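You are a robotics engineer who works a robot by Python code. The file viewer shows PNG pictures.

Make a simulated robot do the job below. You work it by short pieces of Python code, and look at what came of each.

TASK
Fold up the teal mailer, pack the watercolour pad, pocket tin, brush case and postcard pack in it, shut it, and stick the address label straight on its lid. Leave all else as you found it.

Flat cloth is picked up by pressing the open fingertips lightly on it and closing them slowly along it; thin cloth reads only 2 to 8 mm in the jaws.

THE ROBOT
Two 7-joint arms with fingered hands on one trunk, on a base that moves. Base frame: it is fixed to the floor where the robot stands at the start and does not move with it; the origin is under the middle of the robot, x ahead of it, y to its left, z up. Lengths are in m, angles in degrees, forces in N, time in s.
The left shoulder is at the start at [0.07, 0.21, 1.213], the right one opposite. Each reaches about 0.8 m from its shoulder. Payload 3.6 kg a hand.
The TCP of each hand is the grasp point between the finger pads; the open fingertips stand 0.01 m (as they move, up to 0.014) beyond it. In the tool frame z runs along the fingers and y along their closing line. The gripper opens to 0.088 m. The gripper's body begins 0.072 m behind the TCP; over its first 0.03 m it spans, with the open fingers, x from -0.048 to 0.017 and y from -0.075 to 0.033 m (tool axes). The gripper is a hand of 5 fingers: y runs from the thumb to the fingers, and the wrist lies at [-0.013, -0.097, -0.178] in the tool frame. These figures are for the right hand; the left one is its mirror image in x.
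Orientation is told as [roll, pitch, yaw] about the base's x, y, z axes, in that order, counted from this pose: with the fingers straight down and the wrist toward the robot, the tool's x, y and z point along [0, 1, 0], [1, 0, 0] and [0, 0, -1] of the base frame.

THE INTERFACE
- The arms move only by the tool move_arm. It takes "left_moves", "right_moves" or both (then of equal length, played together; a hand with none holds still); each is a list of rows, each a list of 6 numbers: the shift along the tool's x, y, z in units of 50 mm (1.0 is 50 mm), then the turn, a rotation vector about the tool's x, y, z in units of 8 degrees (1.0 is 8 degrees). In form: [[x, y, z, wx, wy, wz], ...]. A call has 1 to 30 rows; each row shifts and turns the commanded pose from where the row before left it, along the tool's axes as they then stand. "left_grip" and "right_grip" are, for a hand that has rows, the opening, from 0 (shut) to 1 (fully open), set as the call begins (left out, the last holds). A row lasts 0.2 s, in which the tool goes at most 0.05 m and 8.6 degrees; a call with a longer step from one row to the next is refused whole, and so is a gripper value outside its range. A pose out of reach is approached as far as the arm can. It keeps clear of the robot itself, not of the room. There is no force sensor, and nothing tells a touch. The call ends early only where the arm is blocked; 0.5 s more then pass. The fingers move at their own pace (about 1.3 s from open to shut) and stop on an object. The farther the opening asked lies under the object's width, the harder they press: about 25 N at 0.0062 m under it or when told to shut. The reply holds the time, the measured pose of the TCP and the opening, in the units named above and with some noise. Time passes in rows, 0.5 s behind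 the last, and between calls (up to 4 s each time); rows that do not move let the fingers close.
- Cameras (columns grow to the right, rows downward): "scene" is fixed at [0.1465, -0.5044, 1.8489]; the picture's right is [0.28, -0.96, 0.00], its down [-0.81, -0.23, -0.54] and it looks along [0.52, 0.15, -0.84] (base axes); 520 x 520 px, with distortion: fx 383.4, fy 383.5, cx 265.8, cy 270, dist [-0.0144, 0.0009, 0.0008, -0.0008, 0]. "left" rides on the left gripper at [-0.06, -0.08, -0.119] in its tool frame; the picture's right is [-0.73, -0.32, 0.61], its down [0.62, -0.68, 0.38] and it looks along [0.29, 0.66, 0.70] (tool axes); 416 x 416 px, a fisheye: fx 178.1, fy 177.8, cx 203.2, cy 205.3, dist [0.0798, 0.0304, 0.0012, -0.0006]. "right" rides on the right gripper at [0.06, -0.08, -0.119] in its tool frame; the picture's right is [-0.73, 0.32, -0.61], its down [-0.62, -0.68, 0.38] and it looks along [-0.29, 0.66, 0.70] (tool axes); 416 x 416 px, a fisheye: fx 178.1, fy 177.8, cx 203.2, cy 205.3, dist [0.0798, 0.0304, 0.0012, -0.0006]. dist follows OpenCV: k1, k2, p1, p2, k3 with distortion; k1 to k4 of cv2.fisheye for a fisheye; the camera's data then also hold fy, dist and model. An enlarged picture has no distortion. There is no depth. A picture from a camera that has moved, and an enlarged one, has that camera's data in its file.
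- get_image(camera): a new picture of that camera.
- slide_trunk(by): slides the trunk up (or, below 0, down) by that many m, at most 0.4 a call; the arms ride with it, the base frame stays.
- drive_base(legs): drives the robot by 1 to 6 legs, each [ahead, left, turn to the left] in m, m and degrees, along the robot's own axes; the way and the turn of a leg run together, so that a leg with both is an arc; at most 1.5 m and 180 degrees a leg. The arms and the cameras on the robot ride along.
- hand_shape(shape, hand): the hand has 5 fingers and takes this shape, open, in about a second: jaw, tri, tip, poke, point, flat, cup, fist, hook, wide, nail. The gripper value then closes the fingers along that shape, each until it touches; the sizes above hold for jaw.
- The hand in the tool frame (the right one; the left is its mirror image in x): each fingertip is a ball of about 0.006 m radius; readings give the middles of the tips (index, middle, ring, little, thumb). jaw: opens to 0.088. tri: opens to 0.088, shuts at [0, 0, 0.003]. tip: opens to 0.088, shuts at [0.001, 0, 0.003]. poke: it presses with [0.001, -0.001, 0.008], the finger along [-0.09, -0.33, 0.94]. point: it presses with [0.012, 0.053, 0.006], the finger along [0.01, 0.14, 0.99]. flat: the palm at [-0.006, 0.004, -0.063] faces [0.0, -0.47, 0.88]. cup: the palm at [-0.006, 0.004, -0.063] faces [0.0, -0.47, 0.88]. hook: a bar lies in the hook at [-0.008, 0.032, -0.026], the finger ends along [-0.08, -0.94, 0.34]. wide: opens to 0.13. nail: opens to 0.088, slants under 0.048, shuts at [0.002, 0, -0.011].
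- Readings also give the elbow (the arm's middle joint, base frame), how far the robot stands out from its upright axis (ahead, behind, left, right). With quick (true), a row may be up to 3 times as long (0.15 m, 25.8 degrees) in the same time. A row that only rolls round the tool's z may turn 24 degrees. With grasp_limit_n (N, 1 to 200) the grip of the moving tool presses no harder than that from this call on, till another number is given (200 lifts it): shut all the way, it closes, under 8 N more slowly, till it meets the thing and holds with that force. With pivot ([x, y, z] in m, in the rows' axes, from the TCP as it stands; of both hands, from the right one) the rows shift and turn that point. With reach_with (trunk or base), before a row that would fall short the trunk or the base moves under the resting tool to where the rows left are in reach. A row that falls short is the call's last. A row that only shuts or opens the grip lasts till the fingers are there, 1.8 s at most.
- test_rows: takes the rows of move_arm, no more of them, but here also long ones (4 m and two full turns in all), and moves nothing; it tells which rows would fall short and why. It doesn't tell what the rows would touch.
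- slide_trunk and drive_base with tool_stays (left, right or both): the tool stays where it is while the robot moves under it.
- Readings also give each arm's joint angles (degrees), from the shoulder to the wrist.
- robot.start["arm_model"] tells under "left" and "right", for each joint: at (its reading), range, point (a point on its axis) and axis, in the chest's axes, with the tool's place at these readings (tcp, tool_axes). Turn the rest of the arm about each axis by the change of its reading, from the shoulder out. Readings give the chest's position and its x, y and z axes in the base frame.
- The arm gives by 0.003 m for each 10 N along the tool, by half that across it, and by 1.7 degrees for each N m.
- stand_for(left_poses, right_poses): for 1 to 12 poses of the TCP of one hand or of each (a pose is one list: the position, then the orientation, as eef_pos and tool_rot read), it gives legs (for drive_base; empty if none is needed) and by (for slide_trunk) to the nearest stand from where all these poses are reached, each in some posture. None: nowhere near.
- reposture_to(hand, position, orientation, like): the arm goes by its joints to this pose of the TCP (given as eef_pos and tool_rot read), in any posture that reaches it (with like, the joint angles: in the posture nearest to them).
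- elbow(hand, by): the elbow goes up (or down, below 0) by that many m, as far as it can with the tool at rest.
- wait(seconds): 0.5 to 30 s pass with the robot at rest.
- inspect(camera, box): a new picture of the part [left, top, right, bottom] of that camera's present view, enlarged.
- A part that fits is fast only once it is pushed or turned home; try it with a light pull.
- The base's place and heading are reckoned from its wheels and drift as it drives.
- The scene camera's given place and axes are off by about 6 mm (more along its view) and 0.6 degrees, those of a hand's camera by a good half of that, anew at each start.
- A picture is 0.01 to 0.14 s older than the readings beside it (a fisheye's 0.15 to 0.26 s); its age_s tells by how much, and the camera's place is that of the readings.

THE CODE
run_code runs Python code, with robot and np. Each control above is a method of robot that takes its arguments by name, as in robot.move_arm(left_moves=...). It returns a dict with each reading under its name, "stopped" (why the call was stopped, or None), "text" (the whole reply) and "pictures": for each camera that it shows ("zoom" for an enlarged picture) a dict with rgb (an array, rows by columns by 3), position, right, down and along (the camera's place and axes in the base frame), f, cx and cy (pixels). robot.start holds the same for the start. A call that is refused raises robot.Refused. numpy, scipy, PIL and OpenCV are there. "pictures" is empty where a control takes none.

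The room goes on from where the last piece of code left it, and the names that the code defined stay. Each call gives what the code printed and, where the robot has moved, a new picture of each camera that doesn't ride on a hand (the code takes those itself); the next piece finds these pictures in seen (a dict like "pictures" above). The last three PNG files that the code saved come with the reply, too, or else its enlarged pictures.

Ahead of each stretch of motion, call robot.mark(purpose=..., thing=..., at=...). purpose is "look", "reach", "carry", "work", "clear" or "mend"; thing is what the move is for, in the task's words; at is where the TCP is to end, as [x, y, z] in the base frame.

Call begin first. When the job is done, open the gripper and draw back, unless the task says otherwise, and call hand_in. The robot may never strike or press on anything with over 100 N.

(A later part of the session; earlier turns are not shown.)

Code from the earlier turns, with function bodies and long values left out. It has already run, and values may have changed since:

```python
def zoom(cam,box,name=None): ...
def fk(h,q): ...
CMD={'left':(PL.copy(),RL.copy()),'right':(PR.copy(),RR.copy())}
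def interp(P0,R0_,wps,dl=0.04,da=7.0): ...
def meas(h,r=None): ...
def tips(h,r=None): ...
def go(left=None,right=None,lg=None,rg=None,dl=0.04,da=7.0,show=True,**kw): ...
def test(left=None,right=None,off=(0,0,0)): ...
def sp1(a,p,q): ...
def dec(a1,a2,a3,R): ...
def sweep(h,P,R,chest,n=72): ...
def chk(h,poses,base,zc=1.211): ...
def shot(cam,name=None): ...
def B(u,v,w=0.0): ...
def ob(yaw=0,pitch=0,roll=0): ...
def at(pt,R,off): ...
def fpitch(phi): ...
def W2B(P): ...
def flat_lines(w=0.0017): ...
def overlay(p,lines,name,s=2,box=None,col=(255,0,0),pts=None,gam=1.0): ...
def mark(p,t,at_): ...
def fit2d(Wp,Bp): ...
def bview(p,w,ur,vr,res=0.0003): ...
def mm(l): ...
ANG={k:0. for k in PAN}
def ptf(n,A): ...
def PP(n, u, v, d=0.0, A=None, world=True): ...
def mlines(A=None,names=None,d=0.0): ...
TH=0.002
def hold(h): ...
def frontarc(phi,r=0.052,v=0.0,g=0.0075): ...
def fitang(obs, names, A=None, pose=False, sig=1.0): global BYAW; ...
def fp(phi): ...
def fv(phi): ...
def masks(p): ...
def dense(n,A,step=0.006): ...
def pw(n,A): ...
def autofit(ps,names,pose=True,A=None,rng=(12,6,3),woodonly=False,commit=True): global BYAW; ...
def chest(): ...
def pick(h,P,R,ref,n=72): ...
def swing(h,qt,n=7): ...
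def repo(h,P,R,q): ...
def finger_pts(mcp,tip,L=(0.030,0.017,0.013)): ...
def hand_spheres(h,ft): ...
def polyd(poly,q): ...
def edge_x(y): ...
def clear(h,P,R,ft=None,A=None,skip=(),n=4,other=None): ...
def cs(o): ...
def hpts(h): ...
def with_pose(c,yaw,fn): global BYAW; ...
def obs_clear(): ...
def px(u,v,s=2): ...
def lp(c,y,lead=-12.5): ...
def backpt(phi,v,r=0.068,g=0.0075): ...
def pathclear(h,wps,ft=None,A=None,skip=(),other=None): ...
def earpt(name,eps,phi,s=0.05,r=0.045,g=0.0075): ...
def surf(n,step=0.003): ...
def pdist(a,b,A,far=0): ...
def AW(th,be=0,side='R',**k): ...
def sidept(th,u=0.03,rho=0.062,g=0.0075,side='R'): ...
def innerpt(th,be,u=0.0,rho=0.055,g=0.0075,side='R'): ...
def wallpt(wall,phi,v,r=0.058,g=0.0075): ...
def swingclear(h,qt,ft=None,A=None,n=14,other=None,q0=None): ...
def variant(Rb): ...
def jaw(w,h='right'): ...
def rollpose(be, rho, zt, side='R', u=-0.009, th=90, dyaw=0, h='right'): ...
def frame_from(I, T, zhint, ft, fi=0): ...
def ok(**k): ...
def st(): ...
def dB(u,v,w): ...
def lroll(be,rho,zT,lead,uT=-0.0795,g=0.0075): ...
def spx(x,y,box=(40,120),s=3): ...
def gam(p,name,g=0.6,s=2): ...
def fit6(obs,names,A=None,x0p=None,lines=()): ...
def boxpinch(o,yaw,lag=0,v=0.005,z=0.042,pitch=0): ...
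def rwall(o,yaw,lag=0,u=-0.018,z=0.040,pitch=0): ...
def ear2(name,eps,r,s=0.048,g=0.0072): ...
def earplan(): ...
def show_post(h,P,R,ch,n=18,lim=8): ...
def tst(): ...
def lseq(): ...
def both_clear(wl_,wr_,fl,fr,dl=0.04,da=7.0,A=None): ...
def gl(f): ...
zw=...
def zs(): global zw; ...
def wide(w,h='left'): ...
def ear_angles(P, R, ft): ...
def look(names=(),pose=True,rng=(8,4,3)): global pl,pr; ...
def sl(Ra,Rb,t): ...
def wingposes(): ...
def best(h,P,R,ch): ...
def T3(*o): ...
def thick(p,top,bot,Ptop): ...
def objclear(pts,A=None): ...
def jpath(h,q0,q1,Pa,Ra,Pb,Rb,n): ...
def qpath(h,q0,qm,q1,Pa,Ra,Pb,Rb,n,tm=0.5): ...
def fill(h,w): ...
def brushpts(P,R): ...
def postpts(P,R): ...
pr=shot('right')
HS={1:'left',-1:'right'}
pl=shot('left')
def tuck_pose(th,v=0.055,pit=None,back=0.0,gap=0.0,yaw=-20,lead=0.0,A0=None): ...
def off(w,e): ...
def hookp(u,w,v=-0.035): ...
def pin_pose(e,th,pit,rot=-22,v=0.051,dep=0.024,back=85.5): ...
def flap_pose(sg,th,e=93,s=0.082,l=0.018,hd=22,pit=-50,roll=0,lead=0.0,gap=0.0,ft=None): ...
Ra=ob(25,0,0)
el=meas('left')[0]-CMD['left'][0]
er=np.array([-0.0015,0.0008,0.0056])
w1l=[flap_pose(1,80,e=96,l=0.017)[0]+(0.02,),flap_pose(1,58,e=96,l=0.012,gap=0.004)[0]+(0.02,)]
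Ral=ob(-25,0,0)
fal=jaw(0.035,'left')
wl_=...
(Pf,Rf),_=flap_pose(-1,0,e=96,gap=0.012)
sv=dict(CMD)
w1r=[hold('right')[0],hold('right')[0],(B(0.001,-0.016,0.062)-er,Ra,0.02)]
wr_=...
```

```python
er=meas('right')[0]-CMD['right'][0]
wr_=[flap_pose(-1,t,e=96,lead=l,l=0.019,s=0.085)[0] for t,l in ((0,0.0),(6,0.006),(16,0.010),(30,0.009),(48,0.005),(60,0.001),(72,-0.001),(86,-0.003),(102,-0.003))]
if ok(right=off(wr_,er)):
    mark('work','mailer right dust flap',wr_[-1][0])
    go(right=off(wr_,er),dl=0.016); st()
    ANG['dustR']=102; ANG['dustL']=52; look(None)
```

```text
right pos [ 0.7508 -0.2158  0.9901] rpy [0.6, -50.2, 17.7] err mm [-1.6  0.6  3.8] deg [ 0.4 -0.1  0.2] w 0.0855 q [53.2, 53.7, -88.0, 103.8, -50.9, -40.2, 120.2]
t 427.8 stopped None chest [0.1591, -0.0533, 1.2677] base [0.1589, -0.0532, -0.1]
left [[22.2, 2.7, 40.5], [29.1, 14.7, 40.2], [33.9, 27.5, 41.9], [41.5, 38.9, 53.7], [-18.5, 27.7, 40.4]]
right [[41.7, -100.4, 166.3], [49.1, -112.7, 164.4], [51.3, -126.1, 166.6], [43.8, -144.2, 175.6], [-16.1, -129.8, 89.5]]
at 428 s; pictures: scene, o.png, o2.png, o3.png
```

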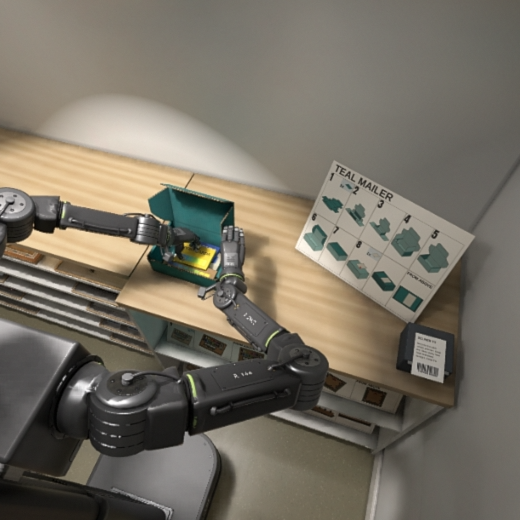

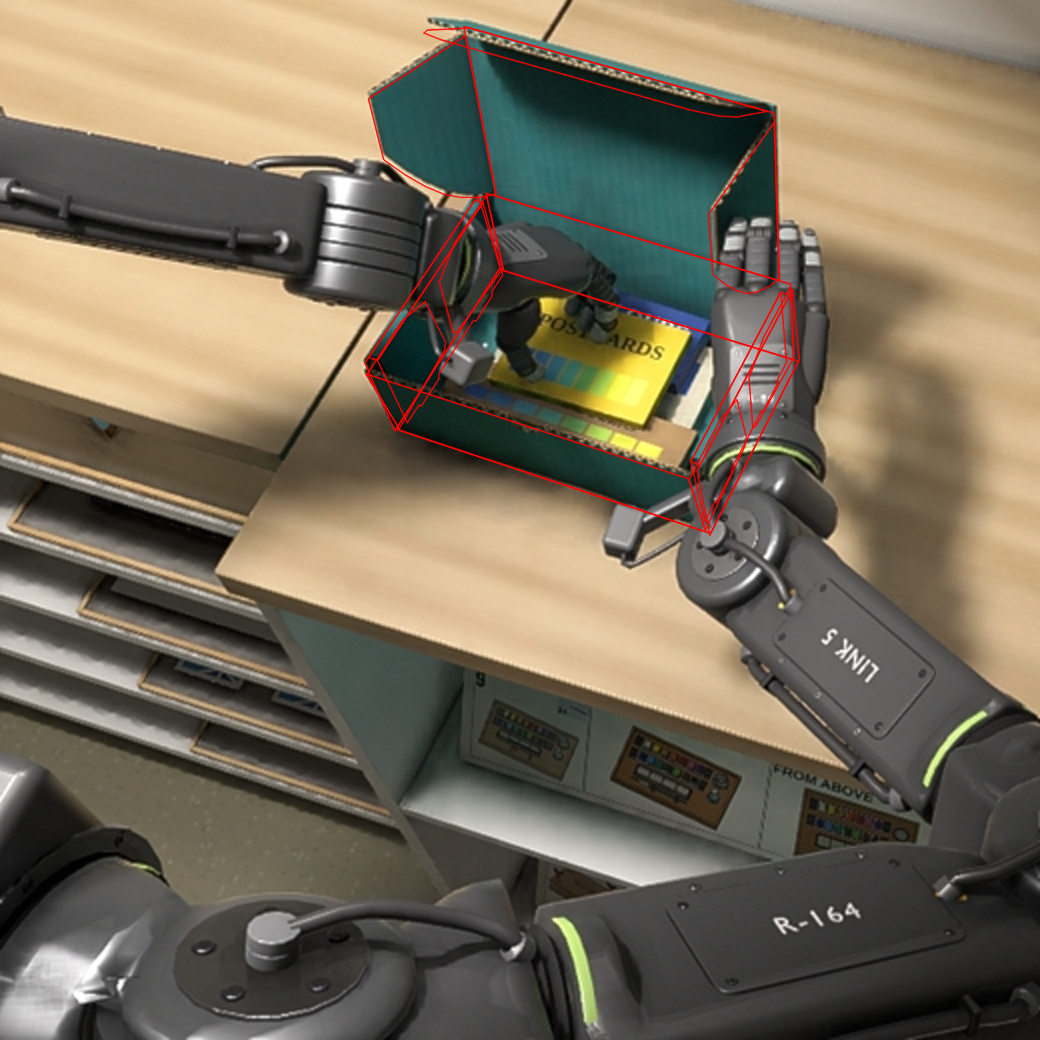

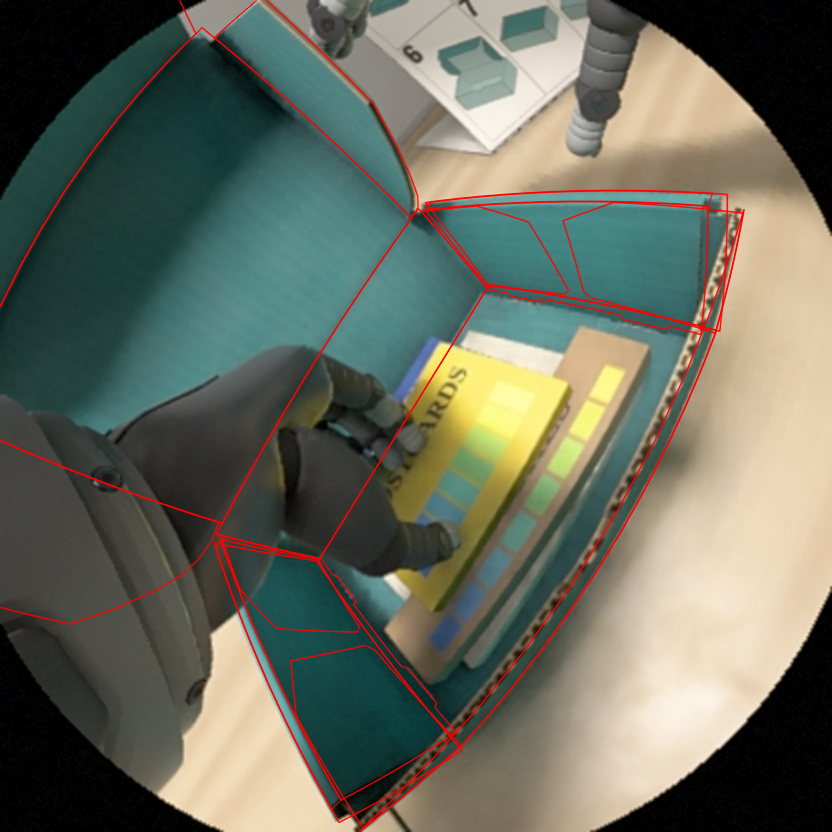

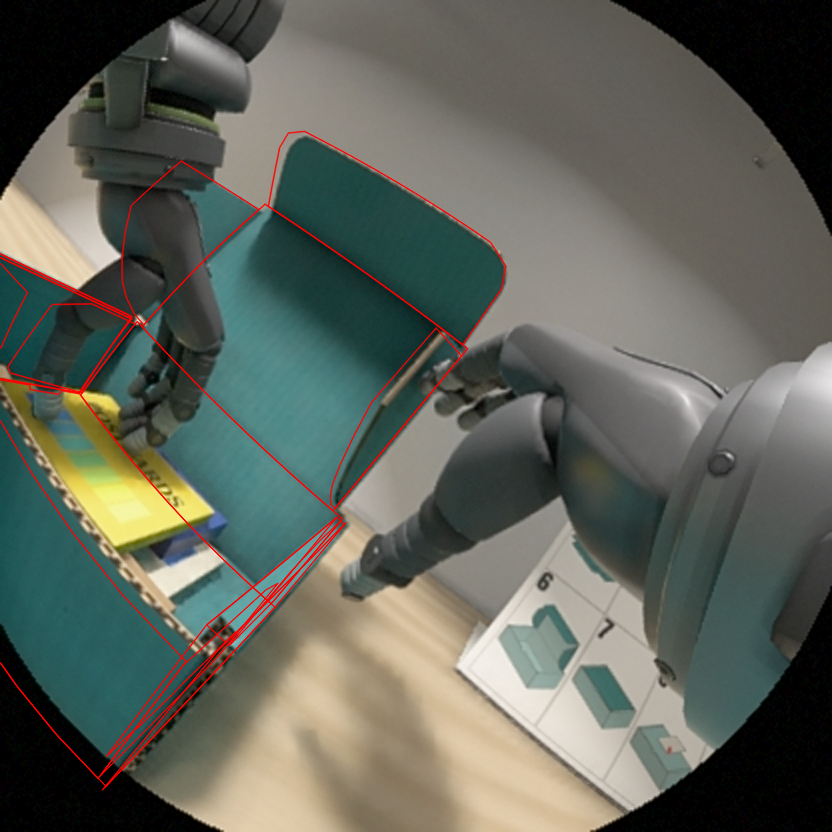

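```python
er=meas('right')[0]-CMD['right'][0]; el=np.array([0.0005,0.003,0.0015])
ANG['dustR']=56
FK=dict(s=0.092,hd=28,l=0.018)
wr_=[flap_pose(-1,80,e=96,lead=-0.003,s=0.088,hd=25)[0]+(0.02,),flap_pose(-1,60,e=96,lead=-0.003,**FK)[0]+(0.015,)]
w1l=[hold('left')[0],hold('left')[0],(B(0.001,0.021,0.062)-el,Ral,0.02)]
(Pf,Rf),_=flap_pose(1,50,e=96,gap=0.005,**FK)
wl_=[(B(-0.008,0.026,0.09),Ral,0.03),(B(-0.022,0.05,0.128),ob(-25,-5,0),0.03),(B(-0.045,0.11,0.135),ob(-26,-24,0),0.025),(B(-0.025,0.17,0.135),ob(-28,-44,0),0.025),(Pf,Rf,0.02)]
sv=dict(CMD); CMD['left']=(B(0.001,0.021,0.062),Ral); print(pathclear('left',wl_[:-1],jaw(0.088,'left')),pathclear('left',wl_,jaw(0.088,'left'))); CMD.update(sv)
if ok(left=w1l+off(wl_,el),right=off(wr_,er)):
    mark('reach','mailer dust flaps',Pf)
    go(left=w1l,right=off(wr_,er),show=False)
    go(left=off(wl_,el),lg=0.088/0.13); st()
    ANG['dustR']=60; look(None)
```

```text
dustL/ring6:15 at 13/17 dustL/idx6:-1 at 18/20
left pos [0.7897 0.0658 0.9981] rpy [-0.3, -50.0, -32.0] err mm [0.4 3.2 1.8] deg [-0.2  0.1 -0.2] w 0.0891 q [42.7, 45.0, -65.1, 91.5, -66.2, -12.2, 125.2]
t 433.2 stopped None chest [0.1626, -0.053, 1.2696] base [0.1589, -0.0532, -0.1]
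left [[58.5, 147.0, 172.9], [67.4, 157.9, 172.9], [70.4, 172.1, 175.2], [64.6, 189.0, 183.4], [3.1, 181.3, 96.5]]
right [[52.8, -132.0, 169.6], [62.1, -142.9, 171.3], [65.6, -156.0, 173.5], [59.9, -174.8, 182.6], [-2.1, -165.7, 95.9]]
at 433 s; pictures: scene, o.png, o2.png, o3.png
```

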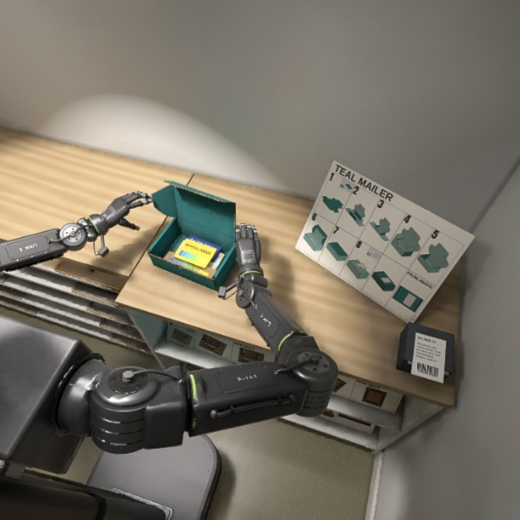

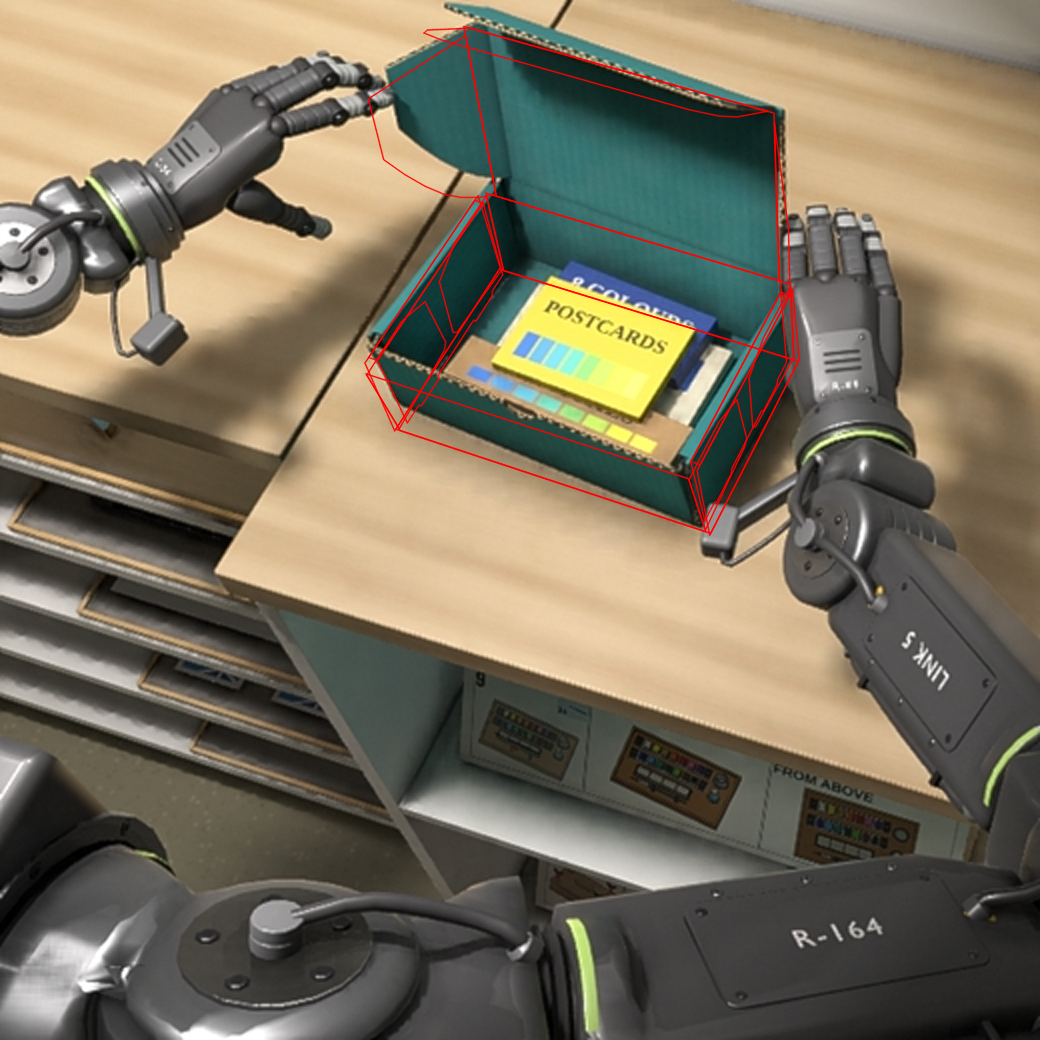

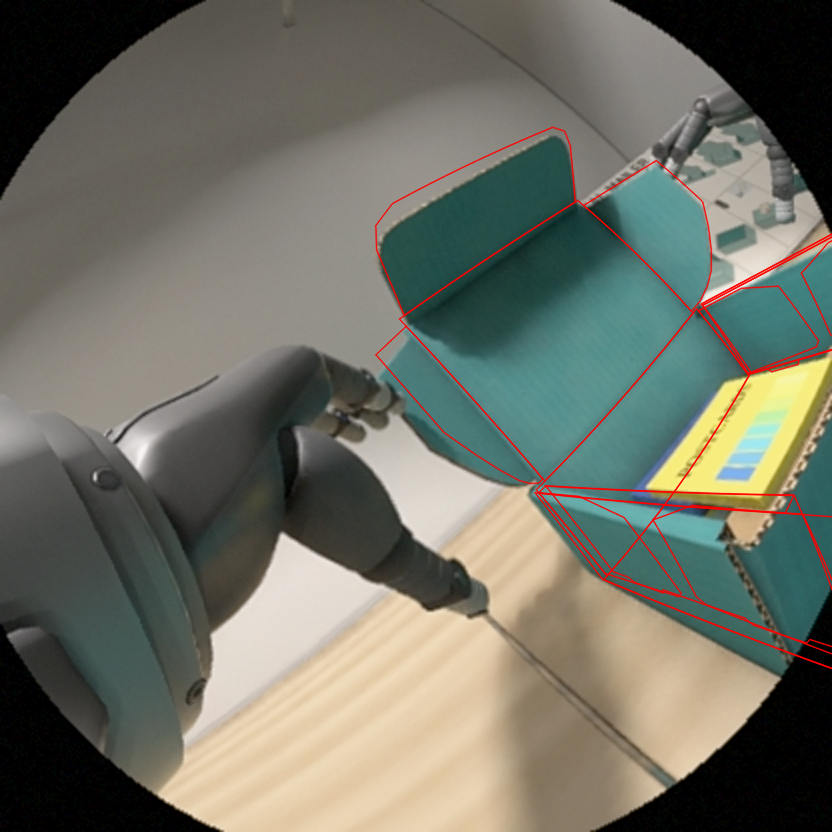

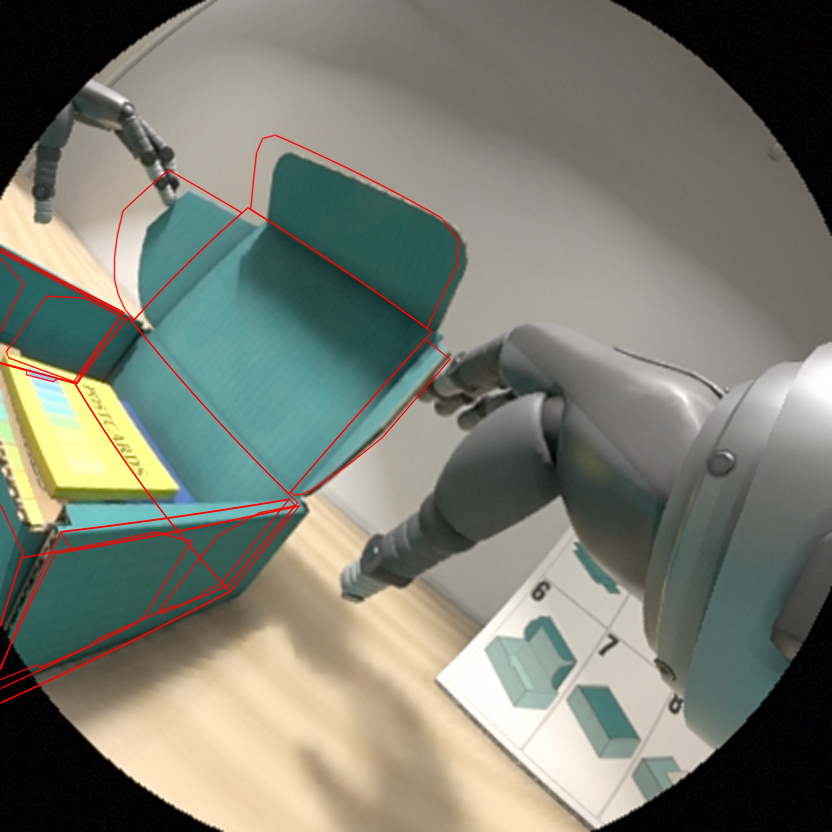

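```python
z2=zoom('scene',[135,175,195,235]); gam(z2,'a.png',0.7); zl=zoom('left',[160,150,260,250]); gam(zl,'b.png',0.7)
obs=[(zw,px(396,402),'base',(-71.5,112.8)),(zw,px(367,346),'front',(-145,109.5)),(zw,px(679,473),'front',(-145,-109.5)),(zw,px(698,528),'base',(-71.5,-112.8)),(zw,px(386,69),'dustL',(255.5,167.5)),(zw,px(398,127),'dustL',(207,167.5)),(zw,px(778,108),'lid',(285,-101.7)),
(pl,px(380,375),'dustL',(255.5,167.5)),(pl,px(659,163),'dustR',(255.5,-167.5)),(pl,px(703,203),'dustR',(207,-167.5)),(pr,px(188,192),'dustL',(255.5,167.5)),(pr,px(148,228),'dustL',(207,167.5)),(pr,px(238,594),'base',(71.5,-112.8)),(pr,px(440,337),'lid',(285,-101.7)),(pr,px(465,275),'tuck',(334,-97.5)),(pr,px(274,167),'tuck',(334,97.5))]
A=fitang(obs,['lid','tuck','dustL','dustR'],pose=True); ANG.update(A); e_now=180-A['back']-A['lid']; print(e_now)
overlay(zw,mlines(ANG),'o.png',2); st()
def onpanel(h,n):
    Rn,t=ptf(n,ANG); return ((W2B(tips(h))-[0,0,TH/2]-t)@Rn*1000).round(1)
print(onpanel('left','dustL')[:2],onpanel('right','dustR')[:2])
```

```text
{'lid': np.float64(-2.5), 'tuck': np.float64(49.9), 'dustL': np.float64(47.4), 'dustR': np.float64(49.2)} [ 0.7571 -0.0969  0.8615] -8.67 res [ 2.4  0.1  1.7 -0.1 -1.4 -0.7  0.8 -0.5  0.6 -0.5  1.4  1.1  3.1  1.8
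 -4.4 -1.5 -1.2 -0.1 -0.9 -0.4 -0.8 -1.1 -2.  -0.2 -1.9  0.3 -1.   0.3
 -0.6 -3.2 -0.   1.9]
96.97613741947289
left [[36.1, 148.5, 172.9], [44.1, 160.2, 172.9], [46.0, 174.5, 175.2], [38.8, 190.9, 183.4], [-21.8, 178.3, 96.5]]
right [[53.0, -130.0, 169.6], [63.2, -140.1, 171.3], [67.7, -152.9, 173.5], [63.6, -172.1, 182.6], [1.0, -168.0, 95.9]]
[[237.9 172.2   1.3]
 [238.9 174.3 -12.7]] [[ 236.6 -147.1    1.8]
 [ 239.6 -146.3  -12.3]]
at 433 s; pictures: a.png, b.png, o.png
```

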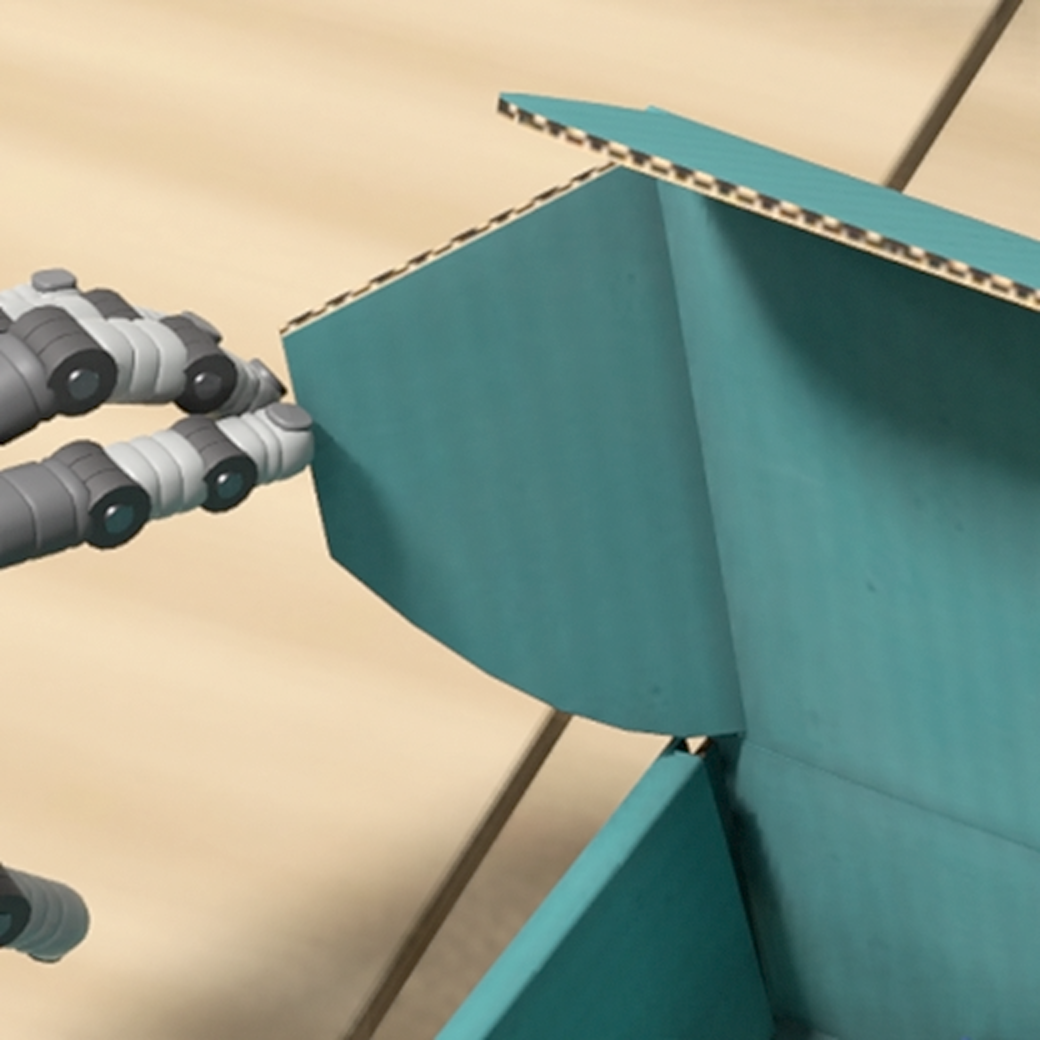

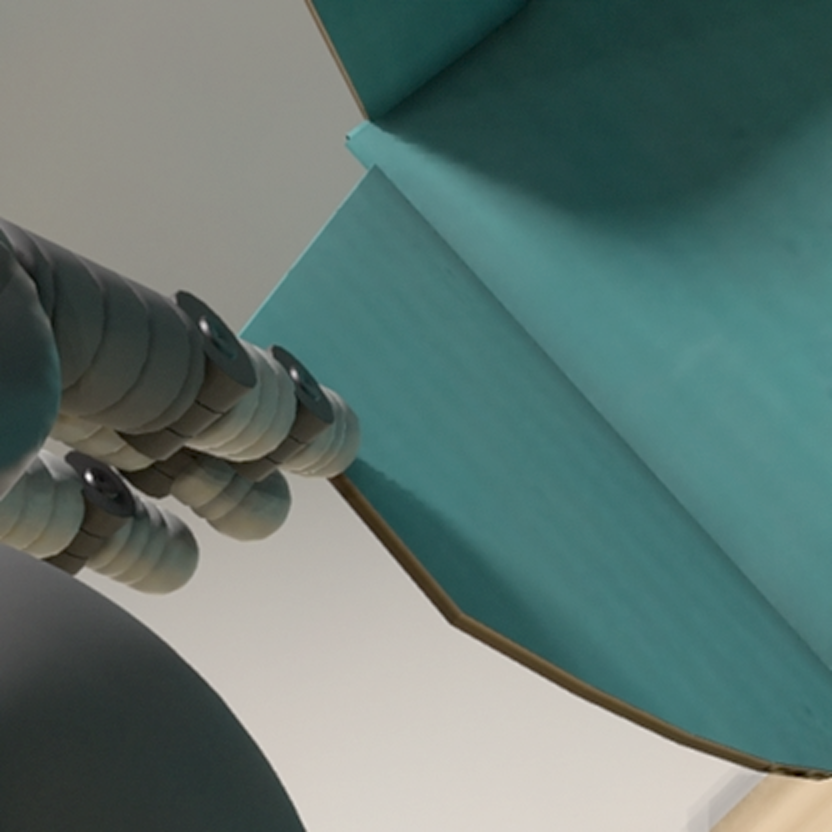

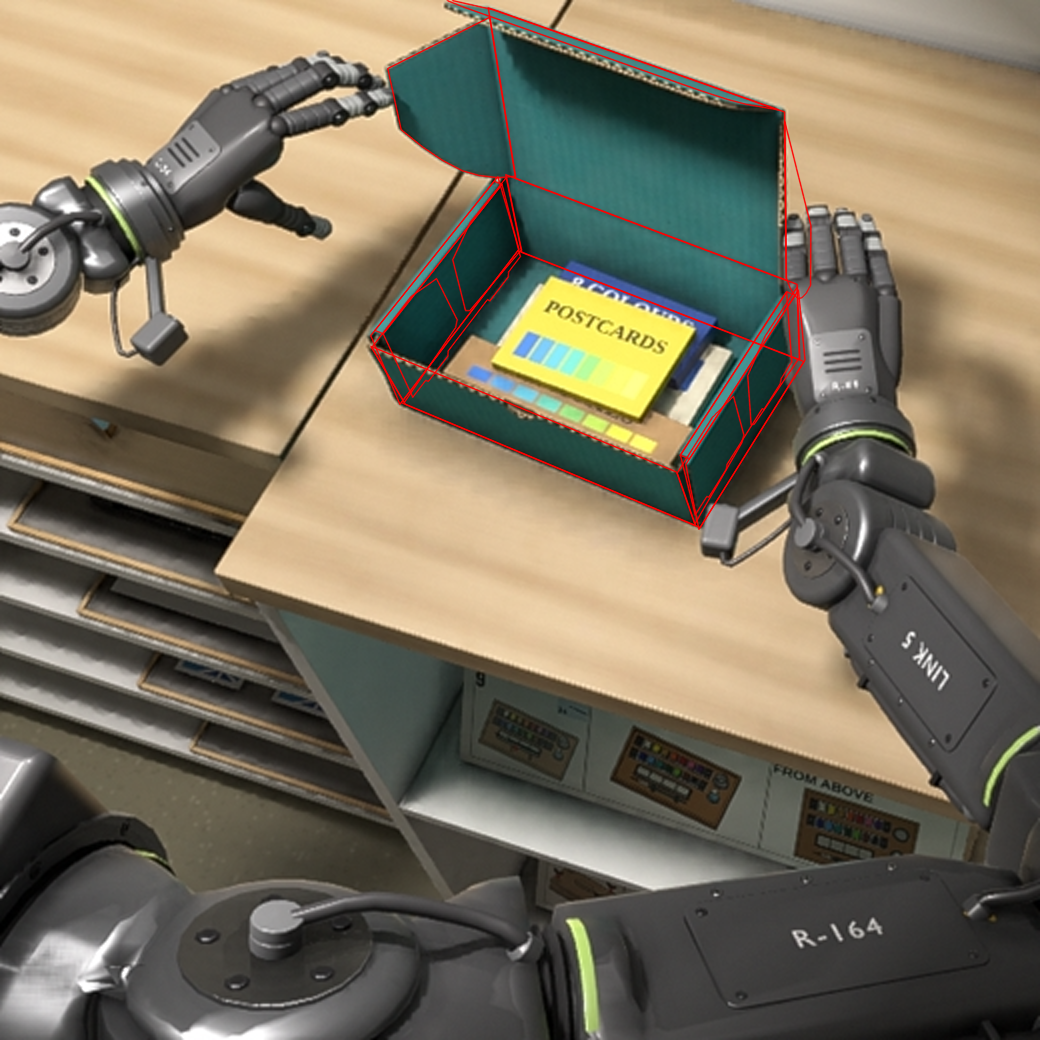

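```python
er=meas('right')[0]-CMD['right'][0]; el=meas('left')[0]-CMD['left'][0]
ANG['dustR']=63; print(onpanel('right','dustR')[:2])
FT={'left':jaw(0.088,'left'),'right':jaw(0.088)}
def face_pose(sg,th,e=96.5,s=0.092,d=0.048,hd=28,pit=-50,gap=0.0,du=None):
    A=dict(ANG); n='dustL' if sg>0 else 'dustR'; A[n]=th; A['lid']=180-A['back']-e
    T=PP(n,0.1465+s,sg*(0.1017+d),-(0.0072+gap),A)+dB((0.003 if sg<0 else 0) if du is None else du,0,0)
    return at(T,ob(-sg*hd,pit,0),FT[HS[sg]][0]),A
wl_=[face_pose(1,47,d=0.075,gap=0.009)[0],face_pose(1,47,d=0.062,gap=0.011)[0],face_pose(1,47,d=0.049,gap=0.008)[0],face_pose(1,55,d=0.048,gap=0.002)[0],face_pose(1,66)[0],face_pose(1,77)[0],face_pose(1,87)[0],face_pose(1,96)[0]]
P0,R0r=CMD['right'][0]+er,CMD['right'][1]; Pq,Rq=face_pose(-1,66)[0]; print(Pq-P0)
wr_=[(P0,R0r)]*3+[((P0+Pq)/2,sl(R0r,Rq,0.5)),(Pq,Rq),face_pose(-1,77)[0],face_pose(-1,87)[0],face_pose(-1,96)[0]]
print(len(interp(*CMD['left'],off(wl_,el),0.025)),len(interp(*CMD['right'],off(wr_,er),0.025)))
for i,(P,R) in enumerate(wl_[:4]): print(i,cs(clear('left',P,R,FT['left'],n=2)))
if ok(left=off(wl_,el),right=off(wr_,er)):
    mark('work','mailer dust flaps',wr_[-1][0])
    go(left=off(wl_,el),right=off(wr_,er),dl=0.025); st()
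    ANG['dustL']=ANG['dustR']=96; look(None)
```

```text
[[ 236.6 -146.3   -9.1]
 [ 239.6 -142.1  -22.6]]
[-0.0041  0.0042 -0.    ]
8 8
0 dustL/idx6:11 lid/idx6:70
1 dustL/idx4:9 lid/idx6:58
2 dustL/idx3:2 lid/idx6:44
3 dustL/idx5:-7 lid/idx6:42
left pos [0.7897 0.0229 0.9969] rpy [-0.4, -50.2, -36.5] err mm [1.8 2.6 0.8] deg [-0.3 -0.  -0.1] w 0.089 q [51.4, 42.0, -76.8, 89.0, -74.0, -15.2, 137.5]
right pos [ 0.7534 -0.2219  1.    ] rpy [0.5, -50.2, 19.0] err mm [-1.8  1.6  4.6] deg [ 0.4 -0.1  0.1] w 0.0852 q [54.4, 55.6, -87.8, 104.9, -51.0, -37.9, 120.8]
t 436.5 stopped None chest [0.1625, -0.053, 1.2697] base [0.1589, -0.0532, -0.1]
left [[40.4, 102.9, 171.8], [49.9, 115.0, 171.8], [52.9, 129.1, 174.1], [47.0, 146.1, 182.3], [-14.2, 138.1, 95.1]]
right [[41.8, -104.7, 176.2], [51.1, -115.9, 174.3], [54.7, -129.0, 176.5], [49.1, -147.8, 185.5], [-12.7, -139.1, 99.4]]
at 436 s; pictures: scene, o.png, o2.png, o3.png
```

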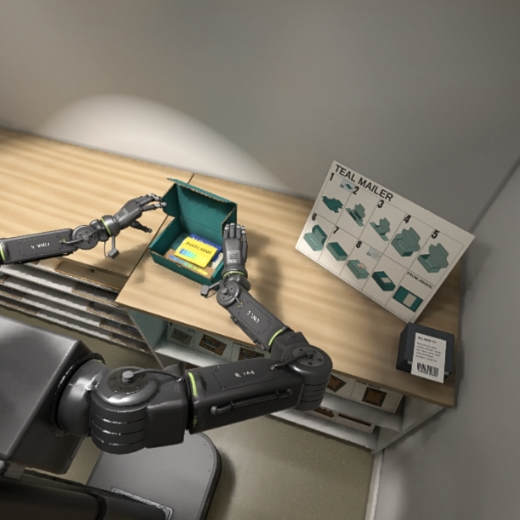

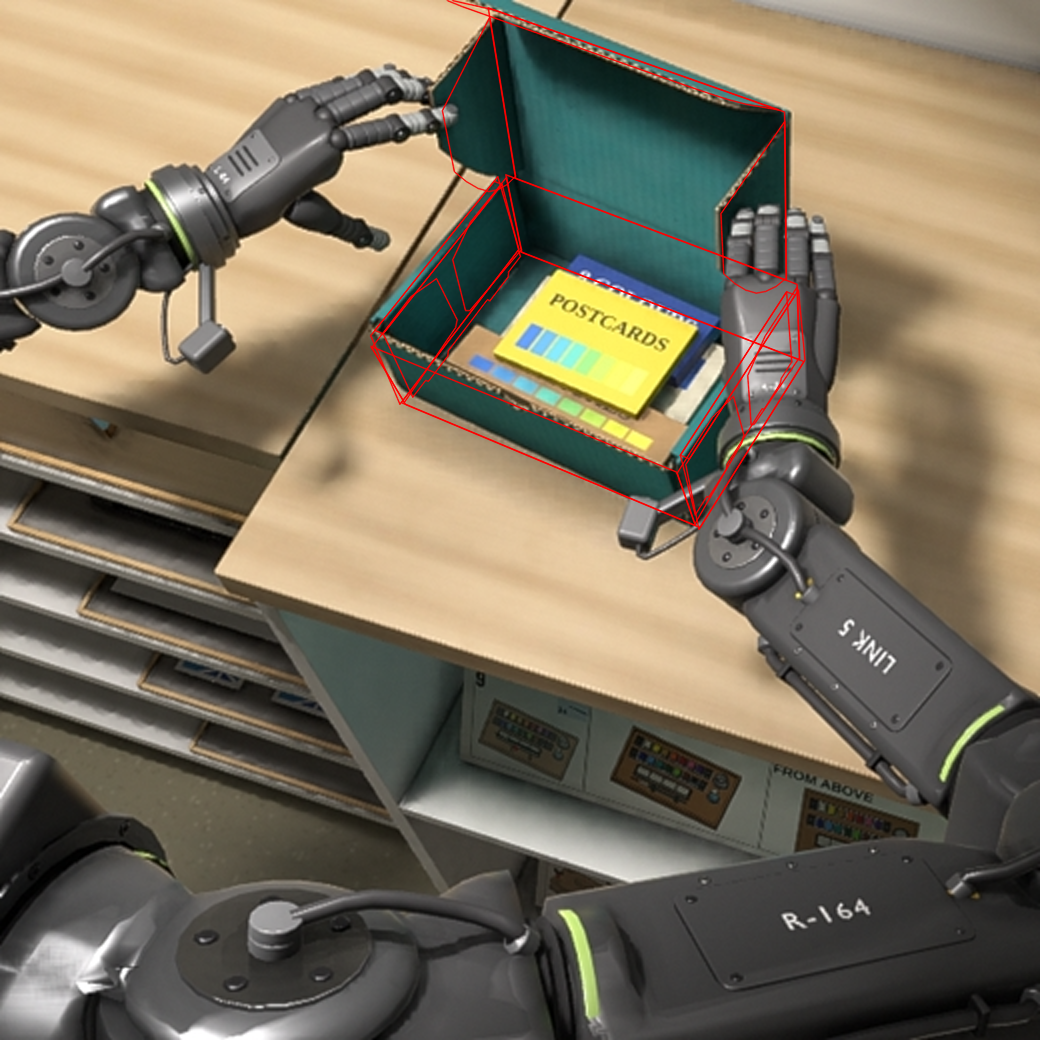

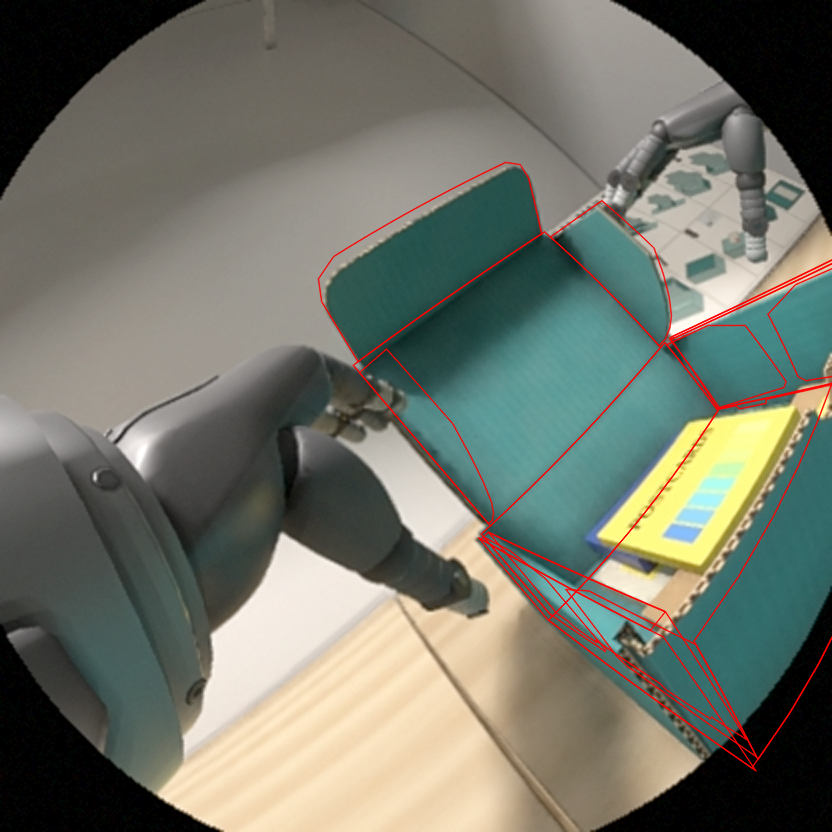

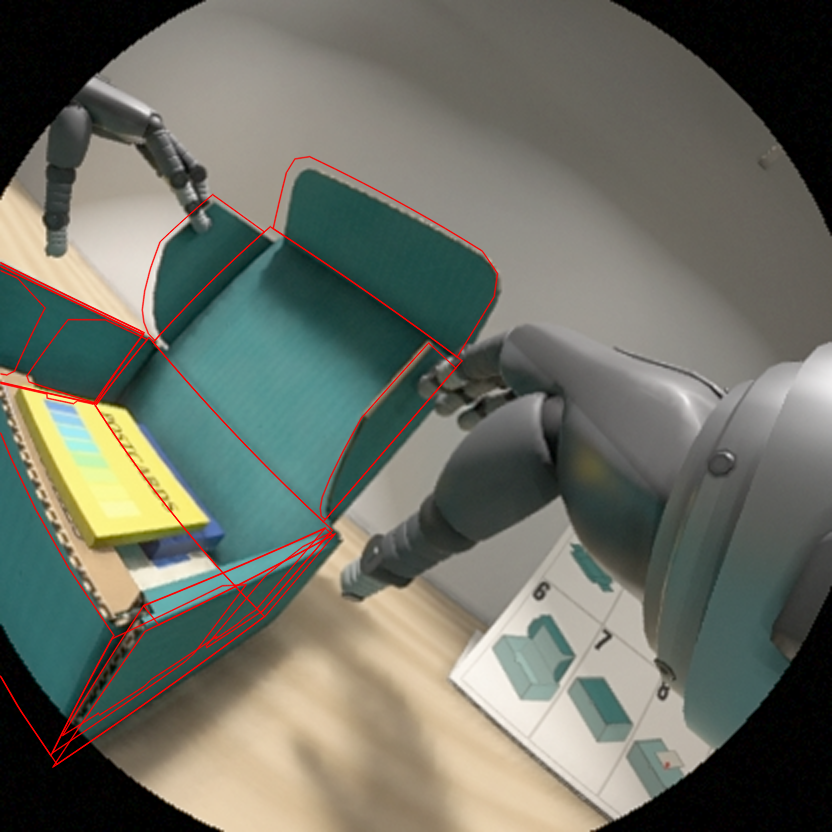

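```python
obs=[(zw,px(402,394),'base',(-71.5,112.8)),(zw,px(370,333),'front',(-145,109.5)),(zw,px(671,472),'front',(-145,-109.5)),(zw,px(431,90),'dustL',(255.5,167.5)),(zw,px(440,148),'dustL',(207,167.5)),(zw,px(787,111),'lid',(285,-101.7)),(zw,px(720,208),'dustR',(255.5,-167.5)),
(pl,px(602,205),'dustR',(255.5,-167.5)),(pl,px(653,252),'dustR',(207,-167.5)),(pr,px(215,201),'dustL',(255.5,167.5)),(pr,px(167,243),'dustL',(207,167.5)),(pr,px(268,627),'base',(71.5,-112.8)),(pr,px(433,343),'dustR',(255.5,-167.5)),(pr,px(365,418),'dustR',(207,-167.5)),(pr,px(497,297),'tuck',(334,-97.5)),(pr,px(294,182),'tuck',(334,97.5))]
A=fitang(obs,['lid','tuck','dustL','dustR'],pose=True); ANG.update(A); e_now=180-A['back']-A['lid']; print(e_now)
print(onpanel('left','dustL')[:2],onpanel('right','dustR')[:2])
overlay(zw,mlines(ANG),'o.png',2,pts=np.r_[tips('left'),tips('right')])
z2=zoom('scene',[135,175,195,235]); overlay(z2,mlines(ANG,['dustL']),'a.png',2,pts=tips('left'),gam=0.7)
```

```text
{'lid': np.float64(-3.8), 'tuck': np.float64(49.4), 'dustL': np.float64(82.6), 'dustR': np.float64(96.2)} [ 0.7607 -0.097   0.8615] -11.34 res [ 1.  -1.9  1.7  0.2 -1.  -0.6  0.7 -0.6  1.5  1.4  2.4  0.5  1.4  1.
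 -1.4 -2.3 -0.7 -2.8 -1.4 -2.1 -2.6 -1.5 -1.1 -3.5 -1.1 -0.1 -0.7 -1.
 -0.   1.5  0.2  0.7]
98.27870289425088
[[235.  160.4   5.2]
 [236.3 153.1  -8.3]] [[ 240.9 -149.8   -6.7]
 [ 240.4 -138.6  -16.3]]
at 436 s; pictures: o.png, a.png
```

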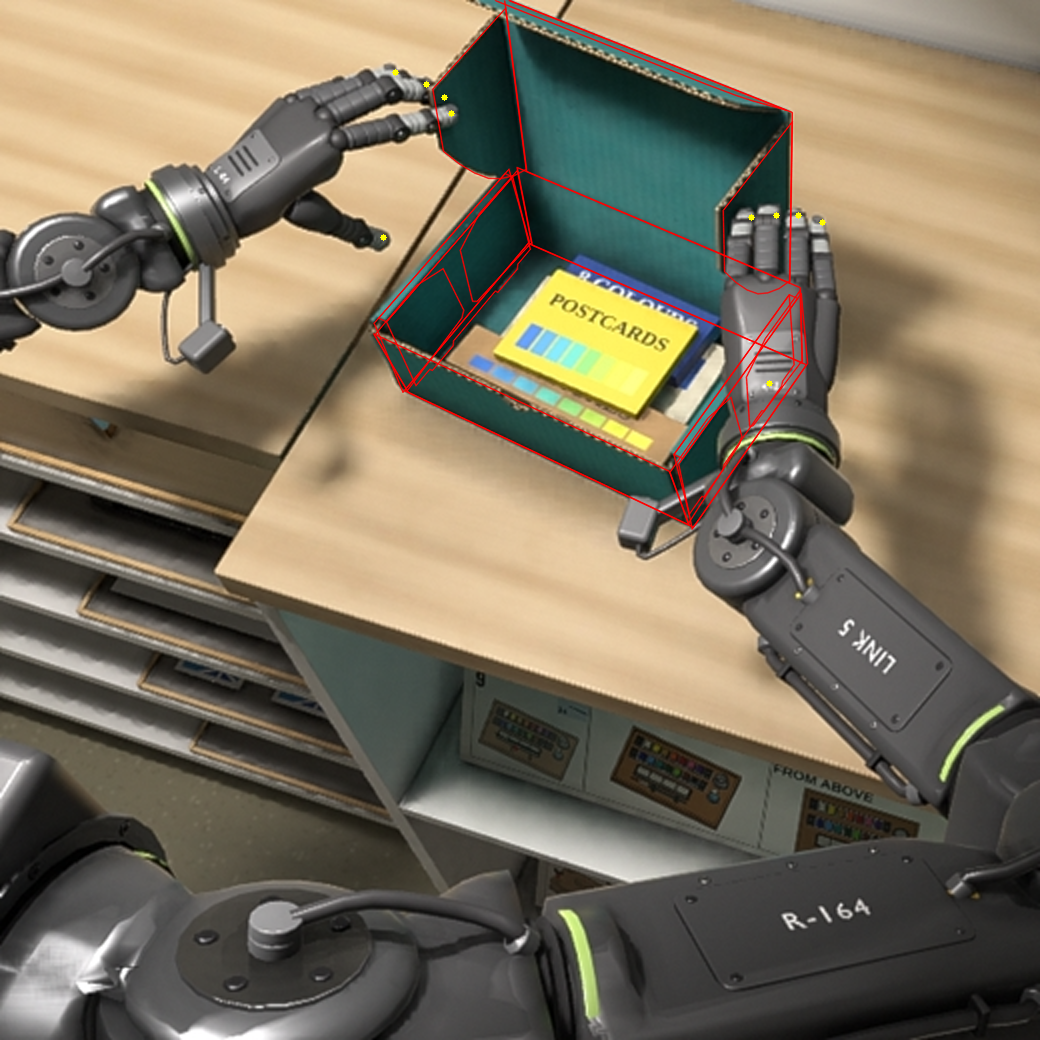

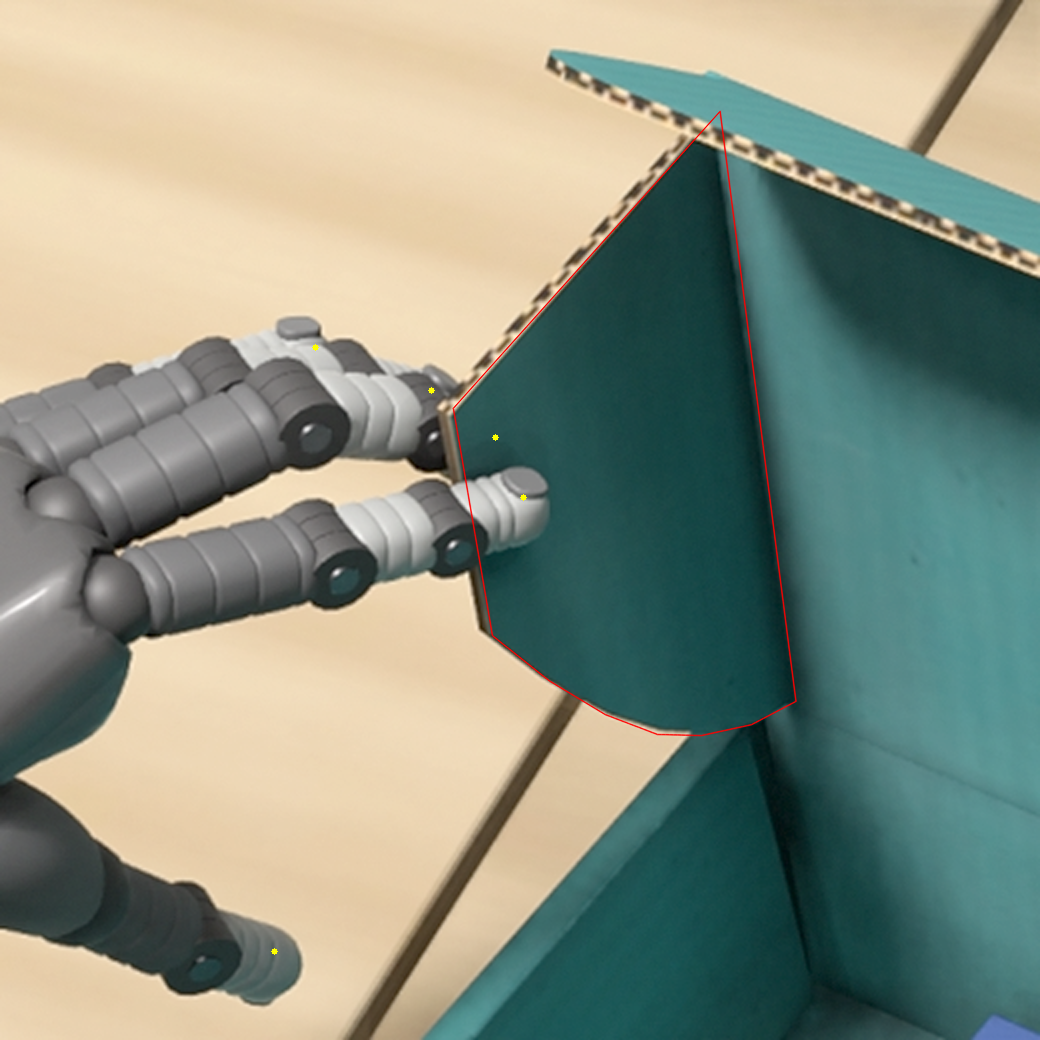

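```python
er=meas('right')[0]-CMD['right'][0]; el=meas('left')[0]-CMD['left'][0]
E_=97.5
def fp(th,d,nrm,s=0.09,hd=27): return face_pose(1,th,e=E_,s=s,d=d,gap=-nrm-0.0072,hd=hd)[0]
wl_=[fp(66,0.060,0.004,hd=26),fp(49,0.062,0.001),fp(48,0.087,0.002),fp(48,0.085,-0.023),fp(48,0.067,-0.023),fp(48,0.049,-0.019,s=0.092)]
wr_=[face_pose(-1,77,e=E_,hd=29)[0],face_pose(-1,57,e=E_,hd=30,gap=0.001)[0]]
ANG['dustL']=48
for i,(P,R) in enumerate(wl_): print(i,cs(clear('left',P,R,FT['left'],n=2)))
if ok(left=off(wl_,el),right=off(wr_,er)):
    mark('mend','mailer left dust flap',wl_[-1][0])
    go(left=off(wl_,el),right=off(wr_,er),dl=0.027); st()
    ANG['dustR']=57; look(None)
```

```text
0 dustL/ring6:-4 stripL/th4:40
1 dustL/idx6:-5 lid/idx6:55
2 dustL/idx6:15 sideL/th4:75
3 dustL/idx6:22 lid/idx6:81
4 dustL/idx5:14 lid/idx6:64
5 dustL/idx3:5 lid/idx6:46
left pos [0.8308 0.0588 0.9982] rpy [-0.2, -49.9, -38.3] err mm [0.8 1.2 3.7] deg [-0.   0.2 -0.1] w 0.0884 q [33.3, 28.0, -34.6, 76.0, -69.0, 17.2, 108.4]
right pos [ 0.7596 -0.2562  0.9961] rpy [0.6, -50.1, 18.2] err mm [-2.6  1.   3.7] deg [0.4 0.  0. ] w 0.0879 q [52.9, 58.5, -85.8, 102.2, -56.2, -34.2, 127.2]
t 439.4 stopped None chest [0.1629, -0.0532, 1.2694] base [0.1589, -0.0532, -0.1]
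left [[64.4, 148.0, 170.2], [74.0, 158.6, 173.4], [76.8, 172.9, 175.3], [70.6, 189.6, 183.6], [9.3, 181.0, 96.6]]
right [[56.4, -135.4, 171.0], [65.9, -146.8, 170.3], [69.8, -159.8, 172.5], [64.9, -178.8, 181.5], [2.3, -170.9, 95.0]]
at 439 s; pictures: scene, o.png, o2.png, o3.png
```

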